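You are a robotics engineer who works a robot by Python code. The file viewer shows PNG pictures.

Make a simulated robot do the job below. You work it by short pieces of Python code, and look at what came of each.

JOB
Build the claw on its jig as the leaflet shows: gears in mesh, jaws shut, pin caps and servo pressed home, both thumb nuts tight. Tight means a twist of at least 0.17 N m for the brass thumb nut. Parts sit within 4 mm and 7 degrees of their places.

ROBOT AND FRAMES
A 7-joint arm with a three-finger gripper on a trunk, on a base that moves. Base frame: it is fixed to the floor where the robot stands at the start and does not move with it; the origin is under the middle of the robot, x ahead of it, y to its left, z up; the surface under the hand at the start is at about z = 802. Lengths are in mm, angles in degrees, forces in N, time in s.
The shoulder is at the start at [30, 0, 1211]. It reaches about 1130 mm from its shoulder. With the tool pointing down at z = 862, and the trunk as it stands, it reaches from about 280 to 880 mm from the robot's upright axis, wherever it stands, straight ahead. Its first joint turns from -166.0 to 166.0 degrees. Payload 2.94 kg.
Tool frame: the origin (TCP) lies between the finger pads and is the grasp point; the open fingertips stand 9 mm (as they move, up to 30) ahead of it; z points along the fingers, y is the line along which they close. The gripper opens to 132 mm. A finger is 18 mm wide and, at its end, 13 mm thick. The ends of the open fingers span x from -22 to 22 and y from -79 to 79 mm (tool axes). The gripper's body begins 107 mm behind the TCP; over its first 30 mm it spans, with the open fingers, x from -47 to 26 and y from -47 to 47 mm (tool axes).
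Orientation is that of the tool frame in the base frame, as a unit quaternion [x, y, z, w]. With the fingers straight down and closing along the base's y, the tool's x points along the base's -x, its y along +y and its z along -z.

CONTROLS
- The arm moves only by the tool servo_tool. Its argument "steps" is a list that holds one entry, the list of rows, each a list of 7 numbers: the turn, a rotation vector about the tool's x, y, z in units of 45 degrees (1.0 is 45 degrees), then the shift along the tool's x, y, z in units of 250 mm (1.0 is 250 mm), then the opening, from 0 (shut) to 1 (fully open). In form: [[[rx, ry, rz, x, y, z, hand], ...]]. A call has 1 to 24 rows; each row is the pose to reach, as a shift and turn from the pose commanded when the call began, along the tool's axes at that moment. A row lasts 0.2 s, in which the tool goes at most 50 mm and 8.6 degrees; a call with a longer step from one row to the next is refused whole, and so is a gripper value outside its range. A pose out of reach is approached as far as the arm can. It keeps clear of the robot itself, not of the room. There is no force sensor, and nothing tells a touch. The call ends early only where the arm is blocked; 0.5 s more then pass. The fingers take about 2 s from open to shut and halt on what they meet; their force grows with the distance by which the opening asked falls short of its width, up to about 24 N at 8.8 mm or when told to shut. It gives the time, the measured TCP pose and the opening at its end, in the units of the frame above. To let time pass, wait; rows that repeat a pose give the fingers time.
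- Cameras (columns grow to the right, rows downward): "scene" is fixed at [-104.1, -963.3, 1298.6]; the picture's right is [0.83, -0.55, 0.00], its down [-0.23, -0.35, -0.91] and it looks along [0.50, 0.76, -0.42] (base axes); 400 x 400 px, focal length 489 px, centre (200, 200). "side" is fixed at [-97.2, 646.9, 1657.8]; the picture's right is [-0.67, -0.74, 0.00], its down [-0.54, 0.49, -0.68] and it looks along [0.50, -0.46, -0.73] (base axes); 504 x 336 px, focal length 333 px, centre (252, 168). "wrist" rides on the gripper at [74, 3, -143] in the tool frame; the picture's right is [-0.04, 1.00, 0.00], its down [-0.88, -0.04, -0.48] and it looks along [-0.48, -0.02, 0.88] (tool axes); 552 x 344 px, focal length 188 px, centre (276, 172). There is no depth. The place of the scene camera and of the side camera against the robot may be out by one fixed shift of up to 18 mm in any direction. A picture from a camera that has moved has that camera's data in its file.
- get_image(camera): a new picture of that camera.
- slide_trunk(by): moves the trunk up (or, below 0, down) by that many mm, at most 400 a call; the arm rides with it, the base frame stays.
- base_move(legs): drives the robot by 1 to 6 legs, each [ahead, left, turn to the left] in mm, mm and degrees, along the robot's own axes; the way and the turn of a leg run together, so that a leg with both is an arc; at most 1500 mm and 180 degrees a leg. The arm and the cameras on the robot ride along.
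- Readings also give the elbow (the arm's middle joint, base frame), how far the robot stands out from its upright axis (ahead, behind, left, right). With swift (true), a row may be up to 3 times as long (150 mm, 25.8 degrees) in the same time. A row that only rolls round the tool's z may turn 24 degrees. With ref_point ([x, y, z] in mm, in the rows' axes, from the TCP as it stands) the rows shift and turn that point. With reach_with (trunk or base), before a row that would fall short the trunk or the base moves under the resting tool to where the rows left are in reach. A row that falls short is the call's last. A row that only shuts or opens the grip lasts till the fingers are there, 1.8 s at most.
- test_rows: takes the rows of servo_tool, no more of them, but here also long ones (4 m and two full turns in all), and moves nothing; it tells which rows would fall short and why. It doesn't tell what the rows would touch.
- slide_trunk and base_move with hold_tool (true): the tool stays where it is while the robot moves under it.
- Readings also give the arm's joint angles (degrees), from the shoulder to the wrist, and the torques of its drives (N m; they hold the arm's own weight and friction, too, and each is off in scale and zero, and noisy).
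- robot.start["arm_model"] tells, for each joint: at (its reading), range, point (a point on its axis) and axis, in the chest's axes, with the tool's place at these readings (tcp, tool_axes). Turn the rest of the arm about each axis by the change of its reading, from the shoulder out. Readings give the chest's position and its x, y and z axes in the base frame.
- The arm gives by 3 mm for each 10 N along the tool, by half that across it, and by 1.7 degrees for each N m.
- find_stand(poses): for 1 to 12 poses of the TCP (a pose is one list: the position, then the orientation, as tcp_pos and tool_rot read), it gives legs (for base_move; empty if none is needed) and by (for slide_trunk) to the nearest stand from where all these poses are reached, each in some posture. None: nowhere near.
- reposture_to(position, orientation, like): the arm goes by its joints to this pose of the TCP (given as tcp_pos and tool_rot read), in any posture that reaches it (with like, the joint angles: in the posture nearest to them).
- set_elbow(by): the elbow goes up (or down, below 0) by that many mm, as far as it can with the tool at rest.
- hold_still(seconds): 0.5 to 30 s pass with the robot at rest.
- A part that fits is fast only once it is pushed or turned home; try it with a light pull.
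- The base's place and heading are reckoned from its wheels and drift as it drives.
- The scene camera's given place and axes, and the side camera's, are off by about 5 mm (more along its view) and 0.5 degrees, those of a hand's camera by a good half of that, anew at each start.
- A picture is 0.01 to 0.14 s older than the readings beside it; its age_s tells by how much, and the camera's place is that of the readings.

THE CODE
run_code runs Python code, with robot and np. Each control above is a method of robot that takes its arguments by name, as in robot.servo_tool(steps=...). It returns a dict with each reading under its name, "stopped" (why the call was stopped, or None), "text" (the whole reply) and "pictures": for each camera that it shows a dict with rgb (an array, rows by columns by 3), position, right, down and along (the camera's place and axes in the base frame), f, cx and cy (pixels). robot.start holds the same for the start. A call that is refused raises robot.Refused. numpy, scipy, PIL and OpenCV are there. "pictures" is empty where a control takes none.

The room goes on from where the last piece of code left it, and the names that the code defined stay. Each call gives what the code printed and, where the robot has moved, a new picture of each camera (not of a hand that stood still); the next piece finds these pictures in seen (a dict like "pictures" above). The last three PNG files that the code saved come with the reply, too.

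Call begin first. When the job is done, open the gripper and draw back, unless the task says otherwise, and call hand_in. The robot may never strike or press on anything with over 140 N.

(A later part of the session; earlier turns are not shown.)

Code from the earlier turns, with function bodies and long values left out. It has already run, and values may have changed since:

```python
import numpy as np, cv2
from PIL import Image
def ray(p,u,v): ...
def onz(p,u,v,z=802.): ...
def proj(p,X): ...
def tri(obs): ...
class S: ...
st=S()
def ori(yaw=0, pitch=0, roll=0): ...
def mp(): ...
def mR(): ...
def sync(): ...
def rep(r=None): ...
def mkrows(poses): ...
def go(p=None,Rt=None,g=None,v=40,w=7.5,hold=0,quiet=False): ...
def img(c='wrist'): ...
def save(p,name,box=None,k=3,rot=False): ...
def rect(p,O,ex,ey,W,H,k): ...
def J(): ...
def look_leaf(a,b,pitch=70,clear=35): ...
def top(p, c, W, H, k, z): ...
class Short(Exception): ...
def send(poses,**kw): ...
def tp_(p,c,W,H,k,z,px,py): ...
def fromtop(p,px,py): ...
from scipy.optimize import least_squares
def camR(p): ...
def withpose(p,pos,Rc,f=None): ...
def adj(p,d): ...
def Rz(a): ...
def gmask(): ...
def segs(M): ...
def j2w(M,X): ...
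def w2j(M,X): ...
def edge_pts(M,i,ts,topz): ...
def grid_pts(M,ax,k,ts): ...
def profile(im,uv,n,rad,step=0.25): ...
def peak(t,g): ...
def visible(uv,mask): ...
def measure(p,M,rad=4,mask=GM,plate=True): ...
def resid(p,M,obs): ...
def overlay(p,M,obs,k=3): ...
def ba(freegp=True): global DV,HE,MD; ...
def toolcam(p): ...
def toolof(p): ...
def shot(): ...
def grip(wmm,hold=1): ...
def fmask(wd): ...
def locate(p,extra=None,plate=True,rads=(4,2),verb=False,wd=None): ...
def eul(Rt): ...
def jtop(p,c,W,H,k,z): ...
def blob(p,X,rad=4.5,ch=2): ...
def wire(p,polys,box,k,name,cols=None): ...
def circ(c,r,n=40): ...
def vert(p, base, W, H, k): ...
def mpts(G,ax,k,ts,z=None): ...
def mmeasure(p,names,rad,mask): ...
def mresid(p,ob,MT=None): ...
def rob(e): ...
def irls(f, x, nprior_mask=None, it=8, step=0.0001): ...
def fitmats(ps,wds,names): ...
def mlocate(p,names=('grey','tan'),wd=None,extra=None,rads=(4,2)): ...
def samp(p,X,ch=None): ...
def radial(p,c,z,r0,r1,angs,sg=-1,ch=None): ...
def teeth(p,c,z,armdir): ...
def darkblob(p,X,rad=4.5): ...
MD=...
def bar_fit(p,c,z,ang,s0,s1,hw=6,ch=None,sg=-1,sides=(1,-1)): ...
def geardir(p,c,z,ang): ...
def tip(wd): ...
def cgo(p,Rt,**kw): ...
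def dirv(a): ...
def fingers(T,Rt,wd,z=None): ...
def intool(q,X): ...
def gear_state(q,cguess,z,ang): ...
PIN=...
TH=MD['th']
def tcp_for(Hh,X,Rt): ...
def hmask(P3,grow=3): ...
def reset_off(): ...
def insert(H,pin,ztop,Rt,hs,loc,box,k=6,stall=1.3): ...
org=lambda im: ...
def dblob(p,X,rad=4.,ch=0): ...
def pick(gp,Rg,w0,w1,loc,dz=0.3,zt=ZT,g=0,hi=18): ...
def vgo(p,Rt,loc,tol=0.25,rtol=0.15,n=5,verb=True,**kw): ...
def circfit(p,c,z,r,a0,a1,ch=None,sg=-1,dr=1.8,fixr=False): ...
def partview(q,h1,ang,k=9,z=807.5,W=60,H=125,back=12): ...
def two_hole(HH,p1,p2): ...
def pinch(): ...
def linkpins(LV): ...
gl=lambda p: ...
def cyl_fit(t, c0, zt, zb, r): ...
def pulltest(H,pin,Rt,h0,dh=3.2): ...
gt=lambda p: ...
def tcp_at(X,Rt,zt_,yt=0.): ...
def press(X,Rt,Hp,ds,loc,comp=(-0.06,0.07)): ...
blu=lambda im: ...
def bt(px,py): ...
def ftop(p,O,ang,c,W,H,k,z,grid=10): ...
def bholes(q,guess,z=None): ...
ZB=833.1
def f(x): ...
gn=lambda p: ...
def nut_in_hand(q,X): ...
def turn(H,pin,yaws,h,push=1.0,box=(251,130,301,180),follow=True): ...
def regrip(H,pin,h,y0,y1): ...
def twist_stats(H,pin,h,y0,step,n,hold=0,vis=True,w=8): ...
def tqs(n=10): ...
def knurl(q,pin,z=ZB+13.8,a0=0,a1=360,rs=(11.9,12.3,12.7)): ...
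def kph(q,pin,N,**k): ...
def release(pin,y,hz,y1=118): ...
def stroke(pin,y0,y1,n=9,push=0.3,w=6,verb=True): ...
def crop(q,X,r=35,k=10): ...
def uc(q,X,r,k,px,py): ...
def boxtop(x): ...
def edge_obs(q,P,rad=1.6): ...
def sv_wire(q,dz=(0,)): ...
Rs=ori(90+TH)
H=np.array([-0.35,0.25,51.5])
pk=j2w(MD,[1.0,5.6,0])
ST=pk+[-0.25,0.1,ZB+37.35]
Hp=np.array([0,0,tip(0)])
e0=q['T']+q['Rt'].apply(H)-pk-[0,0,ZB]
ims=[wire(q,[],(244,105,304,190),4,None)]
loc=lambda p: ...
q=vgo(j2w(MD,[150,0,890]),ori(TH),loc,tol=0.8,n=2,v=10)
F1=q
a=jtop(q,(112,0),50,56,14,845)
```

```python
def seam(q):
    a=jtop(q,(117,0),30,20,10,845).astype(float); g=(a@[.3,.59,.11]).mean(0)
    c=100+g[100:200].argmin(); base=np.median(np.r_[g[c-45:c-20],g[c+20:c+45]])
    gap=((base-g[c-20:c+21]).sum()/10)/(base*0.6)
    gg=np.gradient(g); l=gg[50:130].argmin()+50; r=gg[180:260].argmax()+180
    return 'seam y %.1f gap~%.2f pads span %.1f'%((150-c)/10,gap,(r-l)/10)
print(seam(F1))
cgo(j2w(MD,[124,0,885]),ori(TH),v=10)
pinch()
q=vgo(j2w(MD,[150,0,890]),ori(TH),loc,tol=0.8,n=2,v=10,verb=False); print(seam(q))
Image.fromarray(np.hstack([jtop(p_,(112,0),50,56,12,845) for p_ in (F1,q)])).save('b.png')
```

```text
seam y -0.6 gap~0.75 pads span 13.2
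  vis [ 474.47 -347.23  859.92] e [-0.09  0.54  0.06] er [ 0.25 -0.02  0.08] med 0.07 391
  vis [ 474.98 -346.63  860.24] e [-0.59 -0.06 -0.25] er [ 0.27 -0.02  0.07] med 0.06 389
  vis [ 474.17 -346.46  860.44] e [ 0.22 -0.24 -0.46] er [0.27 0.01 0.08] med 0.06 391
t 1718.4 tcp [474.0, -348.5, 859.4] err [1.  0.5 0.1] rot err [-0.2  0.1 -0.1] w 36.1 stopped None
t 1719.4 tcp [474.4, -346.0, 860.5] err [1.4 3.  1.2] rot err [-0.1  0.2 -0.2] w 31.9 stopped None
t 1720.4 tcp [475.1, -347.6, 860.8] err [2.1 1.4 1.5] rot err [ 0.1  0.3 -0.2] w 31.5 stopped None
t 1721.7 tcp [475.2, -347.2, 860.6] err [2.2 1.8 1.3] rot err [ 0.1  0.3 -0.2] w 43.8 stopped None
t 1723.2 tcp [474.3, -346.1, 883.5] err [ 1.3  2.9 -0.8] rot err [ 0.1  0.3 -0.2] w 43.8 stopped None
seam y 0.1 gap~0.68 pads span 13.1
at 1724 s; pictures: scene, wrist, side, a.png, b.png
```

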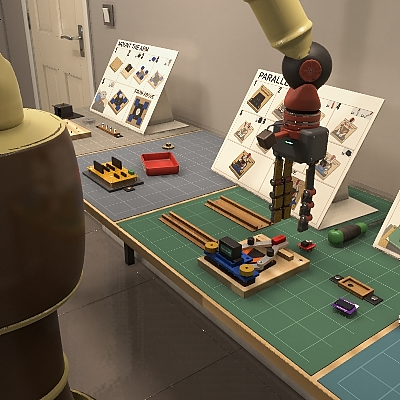

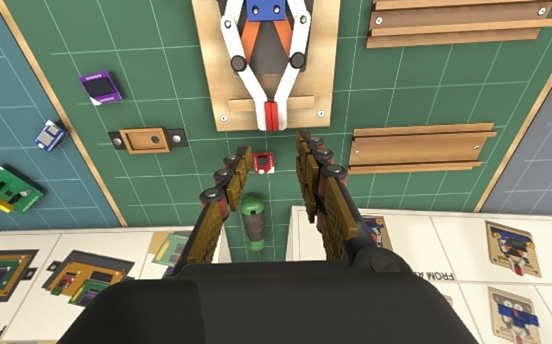

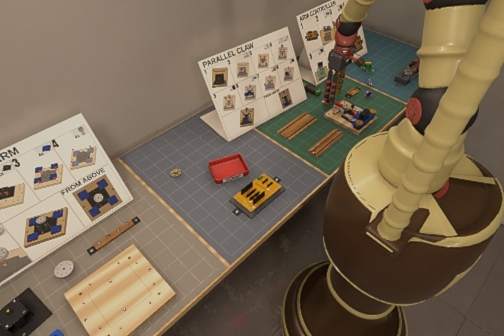

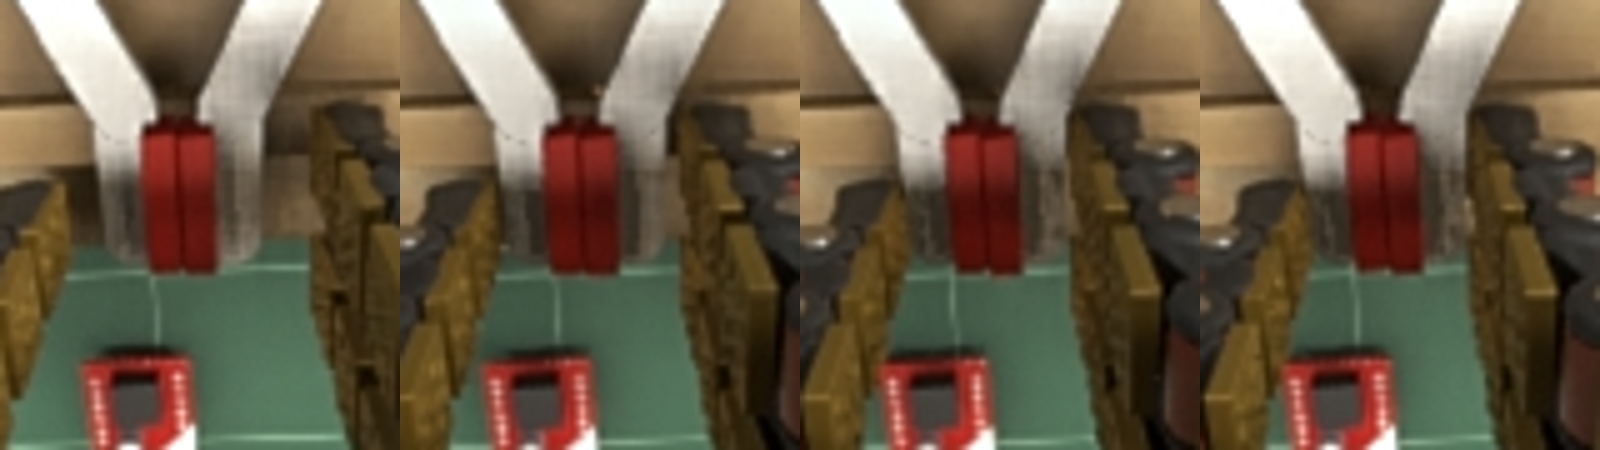

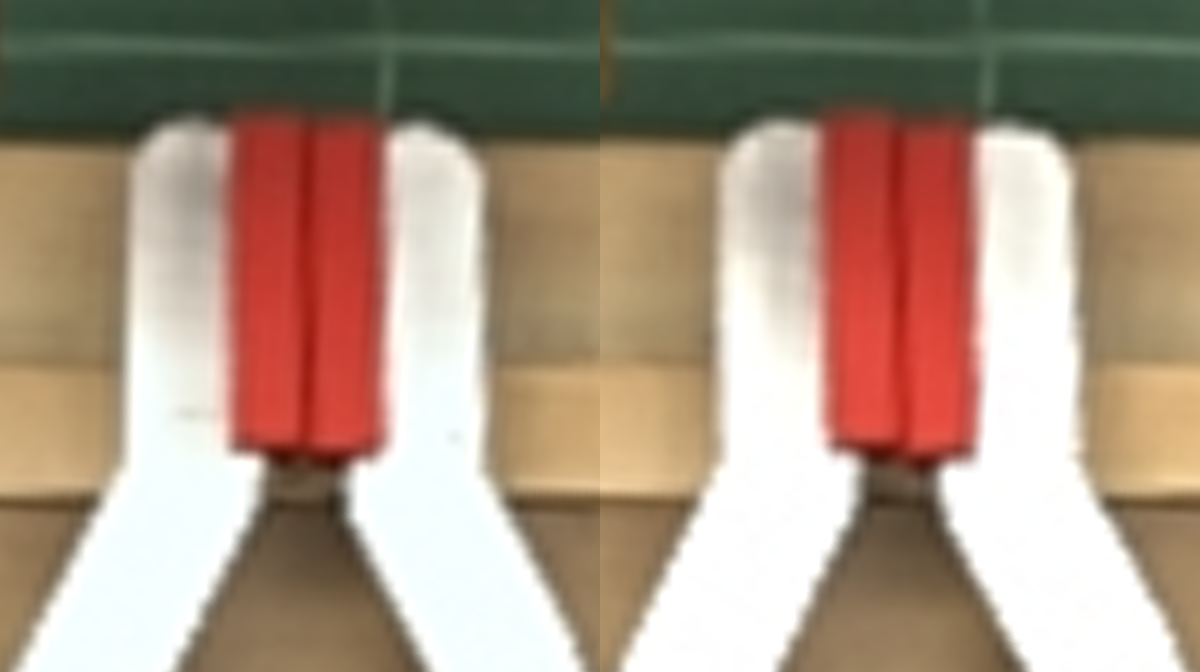

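```python
reset_off(); go(st.p+[0,0,35],v=10); grip(90)
FV=[]
for X,yw in (((110,0,935),TH),((45,0,935),TH),((45,55,935),TH+60),((45,45,935),TH+90)):
    go(j2w(MD,X),ori(yw),v=20,hold=1,quiet=True); q=loc(shot()); FV.append(q); print(q['T'],q['med'],q['n'],J())
x=np.r_[j2w(MD,[0.75,5.6,870.4]),TH,40,19.5]
for rad in (1.6,1.0):
    OB=[edge_obs(q,boxtop(x),rad) for q in FV]
    def f_(x):
        P=boxtop(x); return np.array([(proj(q,P[i]*(1-t)+P[i+1]*t)-uv)@n for q,ob in zip(FV,OB) for i,t,uv,n in ob])
    r=least_squares(f_,x,loss='soft_l1',f_scale=.2); x=r.x
print('servo top (jig)',w2j(MD,x[:3]),'yaw',x[3]-TH,x[4:],np.median(np.abs(r.fun)))
polys=[boxtop(x)]+[circ(PIN[k]+[0,0,ZB+13.8],12.65) for k in ('SL','SR')]+[circ(j2w(MD,[68.6,s*26.4,844.6]),5) for s in (1,-1)]
ims=[]
for q in (FV[0],FV[3]):
    u,v=proj(q,j2w(MD,[45,0,835])).round().astype(int); ims.append(wire(q,polys,(u-90,max(v-90,0),u+90,max(v-90,0)+180),4,None))
Image.fromarray(np.hstack(ims)).save('a.png')
sc=img('scene'); save(sc,'b.png',box=(185,215,325,305),k=8)
```

```text
t 1725.6 tcp [500.1, -345.0, 925.2] err [1.1 2.8 0.9] rot err [ 0.2  0.3 -0.2] w 43.8 stopped None
t 1727.0 tcp [500.3, -345.5, 925.2] err [1.3 2.3 0.9] rot err [ 0.1  0.2 -0.2] w 89.8 stopped None
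[ 462.37 -345.2   935.69] 0.07405977691766885 592 [38.7, 20.5, 36.8, 89.7, 0.0, 33.0, -41.6]
[ 395.83 -349.02  935.63] 0.0720031937819359 456 [43.8, 15.2, 39.4, 96.4, 0.2, 28.9, -46.9]
[ 393.31 -293.23  935.93] 0.06090432594297946 505 [39.0, 10.9, 41.2, 101.8, -0.2, 26.0, -102.0]
[ 394.62 -304.52  935.92] 0.08298538497938168 529 [39.9, 11.7, 40.8, 100.8, 0.0, 26.5, -133.1]
servo top (jig) [  1.07   5.63 870.74] yaw 0.42934917105752346 [38.38 18.47] 0.2830115882365039
at 1733 s; pictures: scene, wrist, side, a.png, b.png
```

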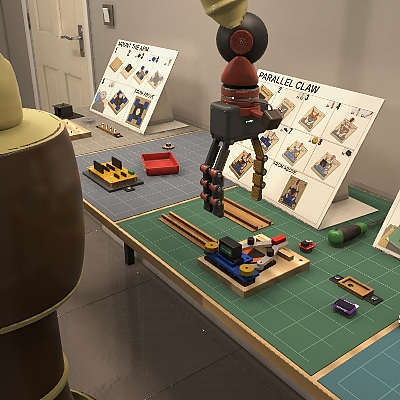

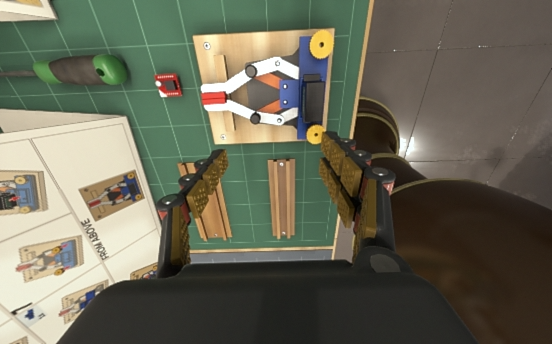

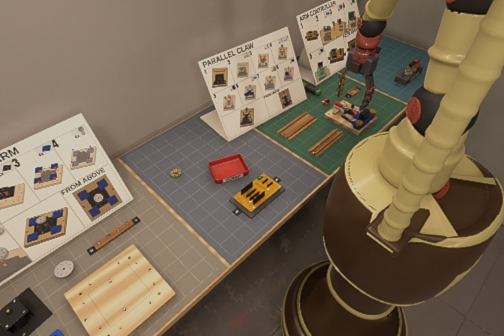

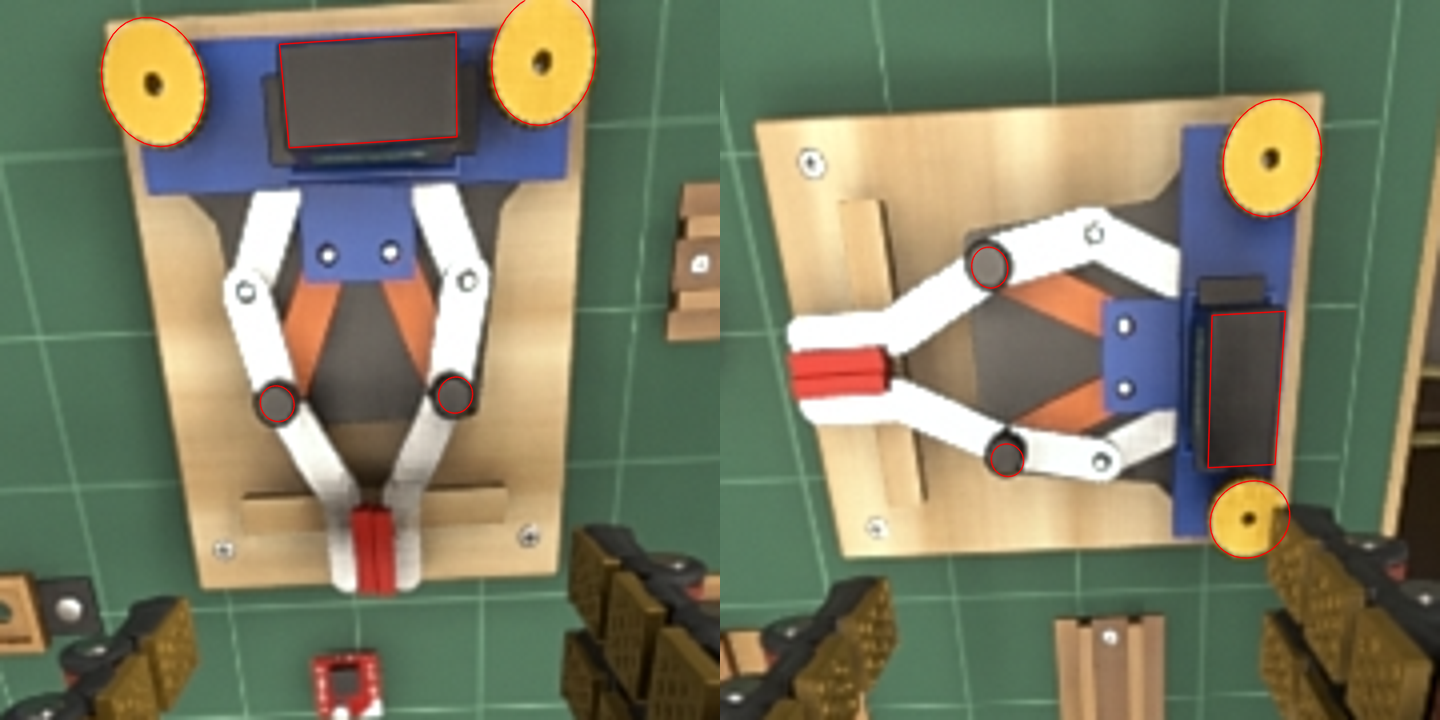

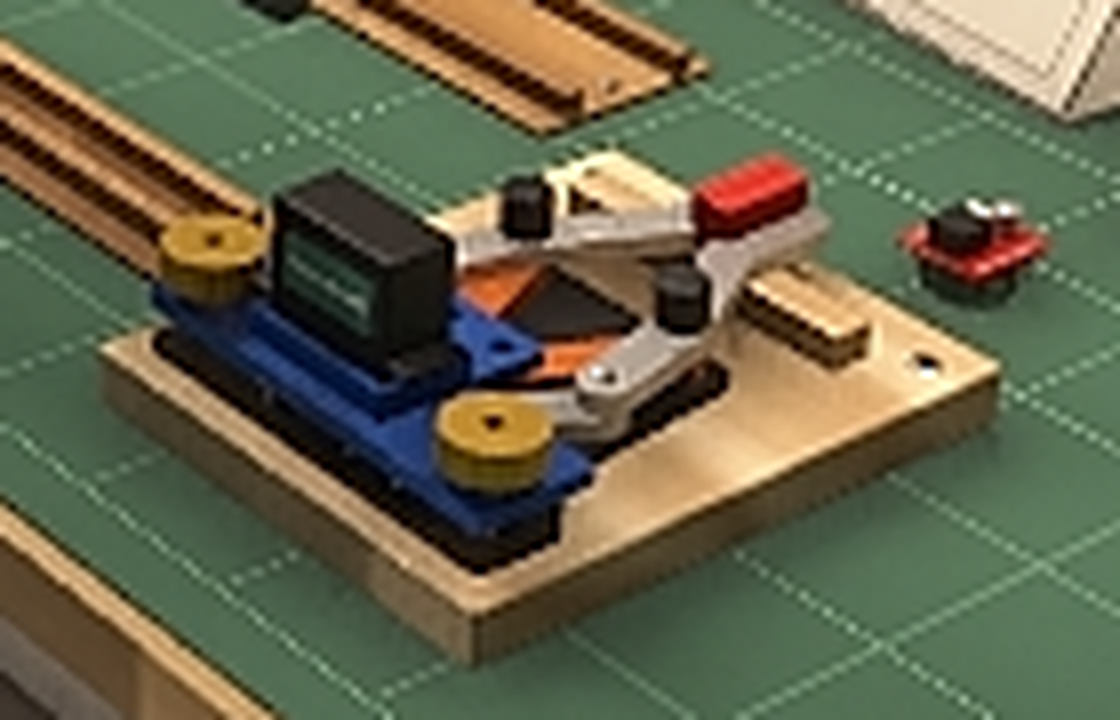

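```python
print([(kph(q,PIN['SL'],30),kph(q,PIN['SR'],30)) for q in FV])
go(j2w(MD,[60,45,990]),ori(60),v=25); go((450,-200,1030),ori(0)); go(g=1.0,hold=3)
robot.hold_still(seconds=3)
s0=robot.start['pictures']; 
A=np.hstack([s0['scene']['rgb'],img('scene')['rgb']]); save(A,'a.png',k=2)
B=np.vstack([s0['side']['rgb'],img('side')['rgb']]); save(B,'b.png',k=2)
```

```text
[((4.0, 3.32), (4.7, 5.39)), ((2.7, 2.98), (3.1, 5.8)), ((2.6, 3.09), (6.3, 5.93)), ((0.8, 3.65), (3.4, 5.16))]
t 1734.5 tcp [410.4, -302.4, 989.8] err [ 2.3  3.  -0.2] rot err [ 0.   0.2 -0.2] w 90.4 stopped None
t 1737.0 tcp [450.8, -196.5, 1030.1] err [0.8 3.5 0.1] rot err [-0.1 -0.1  0. ] w 90.1 stopped None
t 1738.5 tcp [451.6, -197.1, 1030.8] err [1.6 2.9 0.8] rot err [0.  0.1 0. ] w 132.0 stopped None
at 1742 s; pictures: scene, wrist, side, a.png, b.png
```

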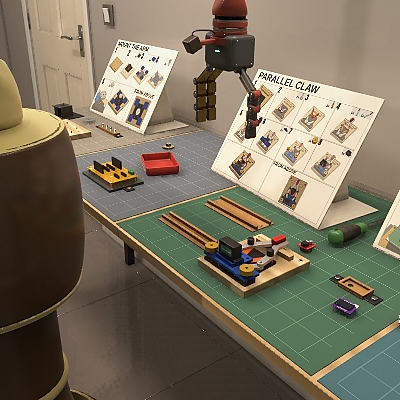

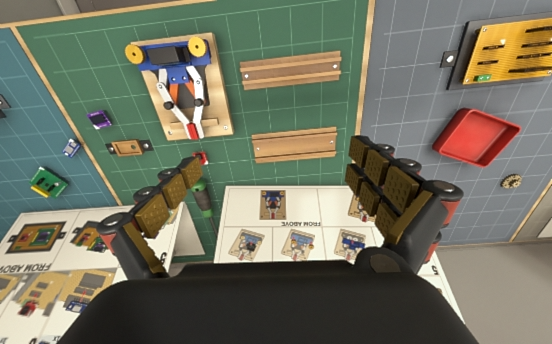

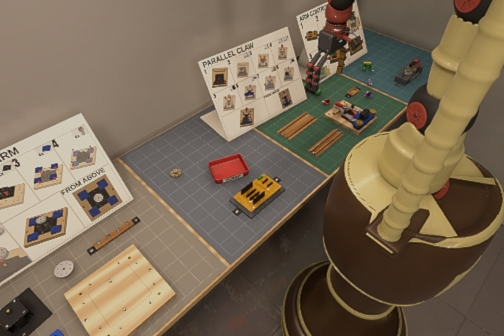

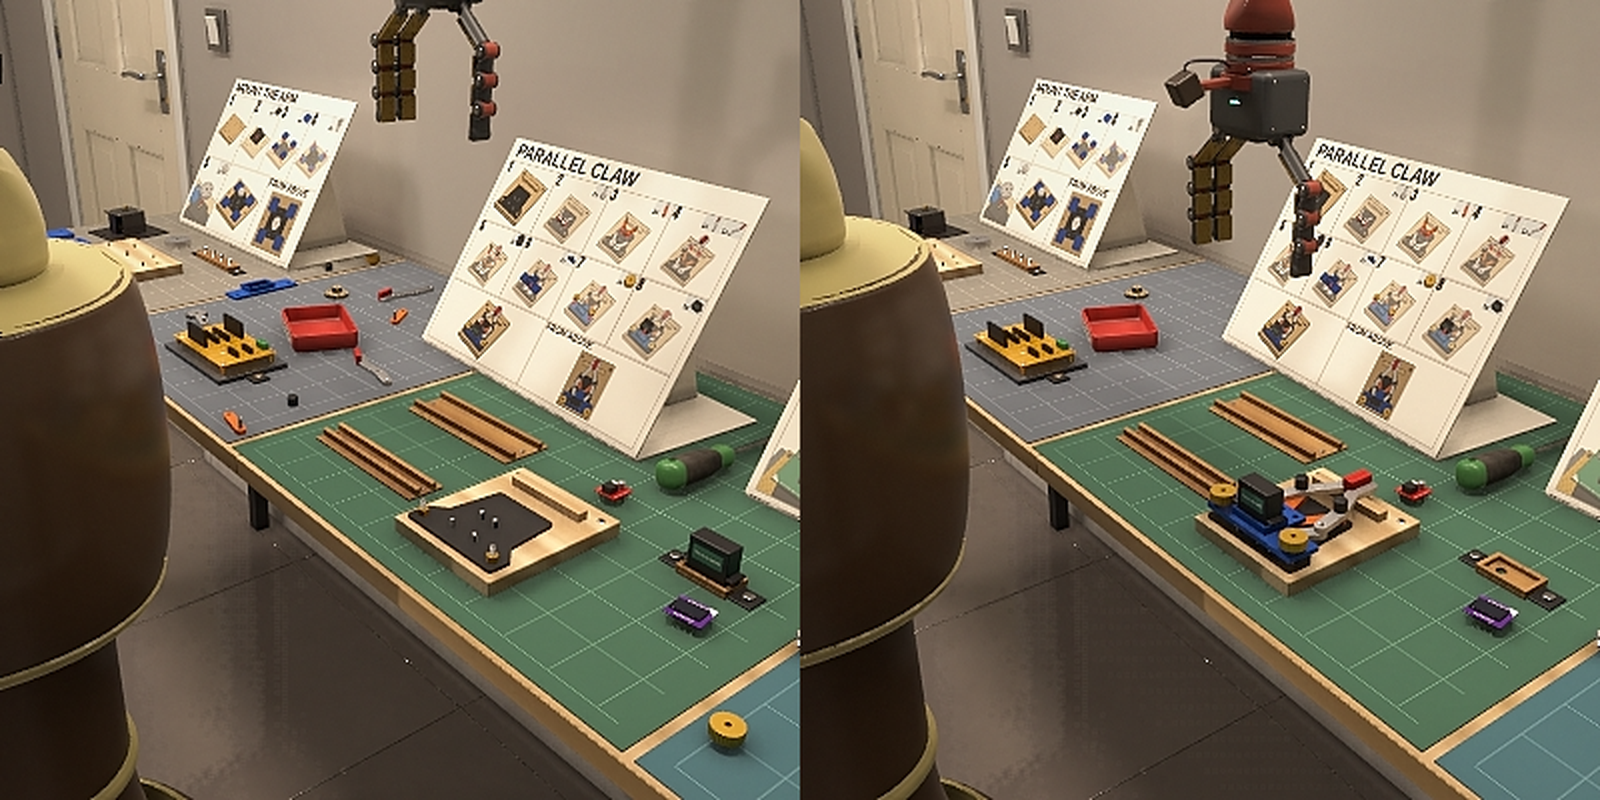

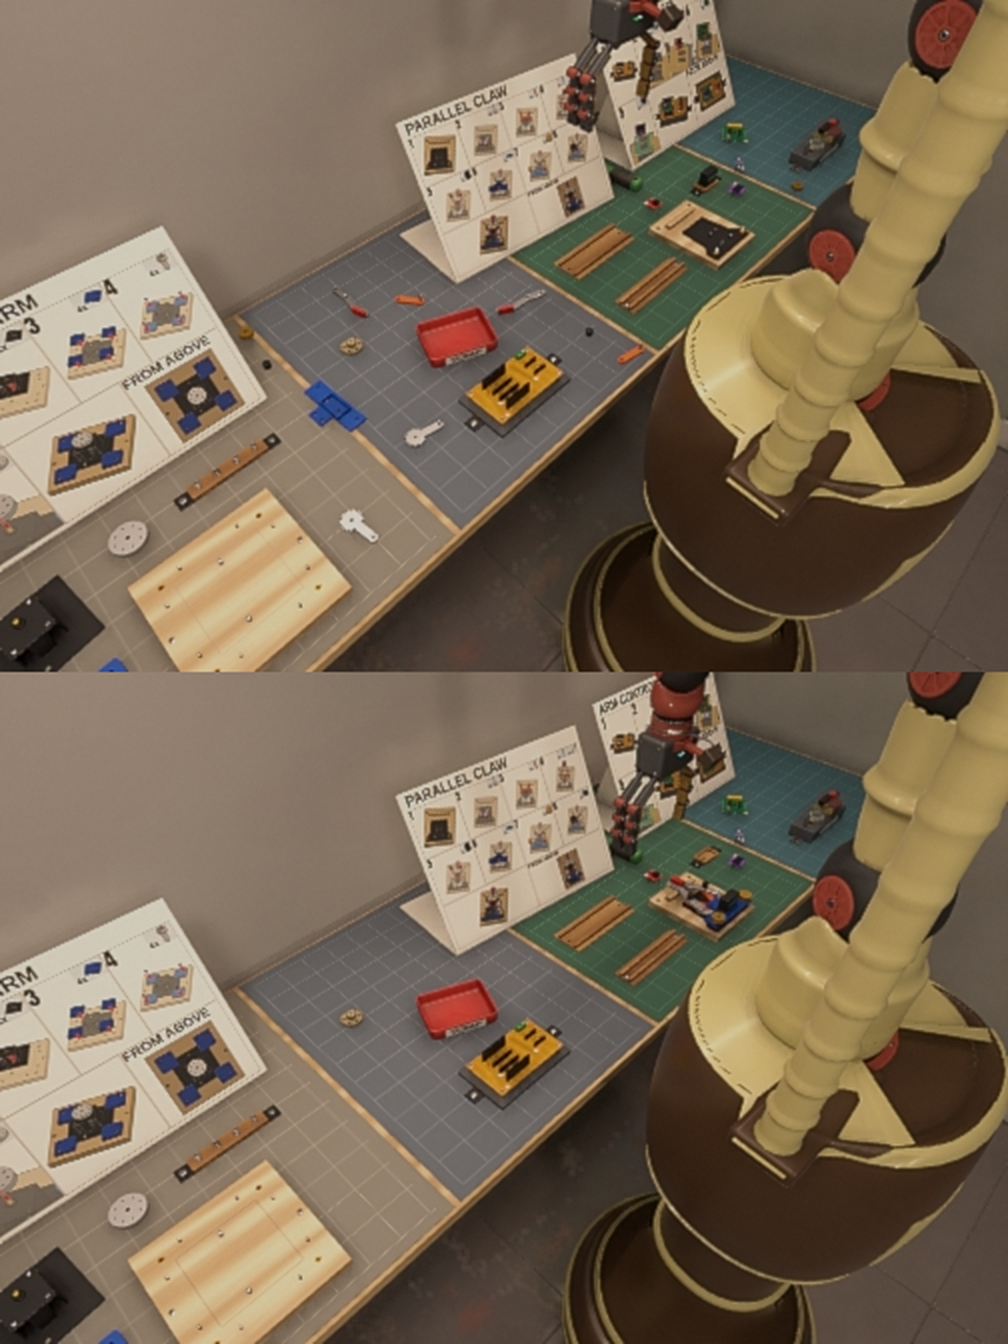

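Request:
hand_in()

```text
Handed in.
```

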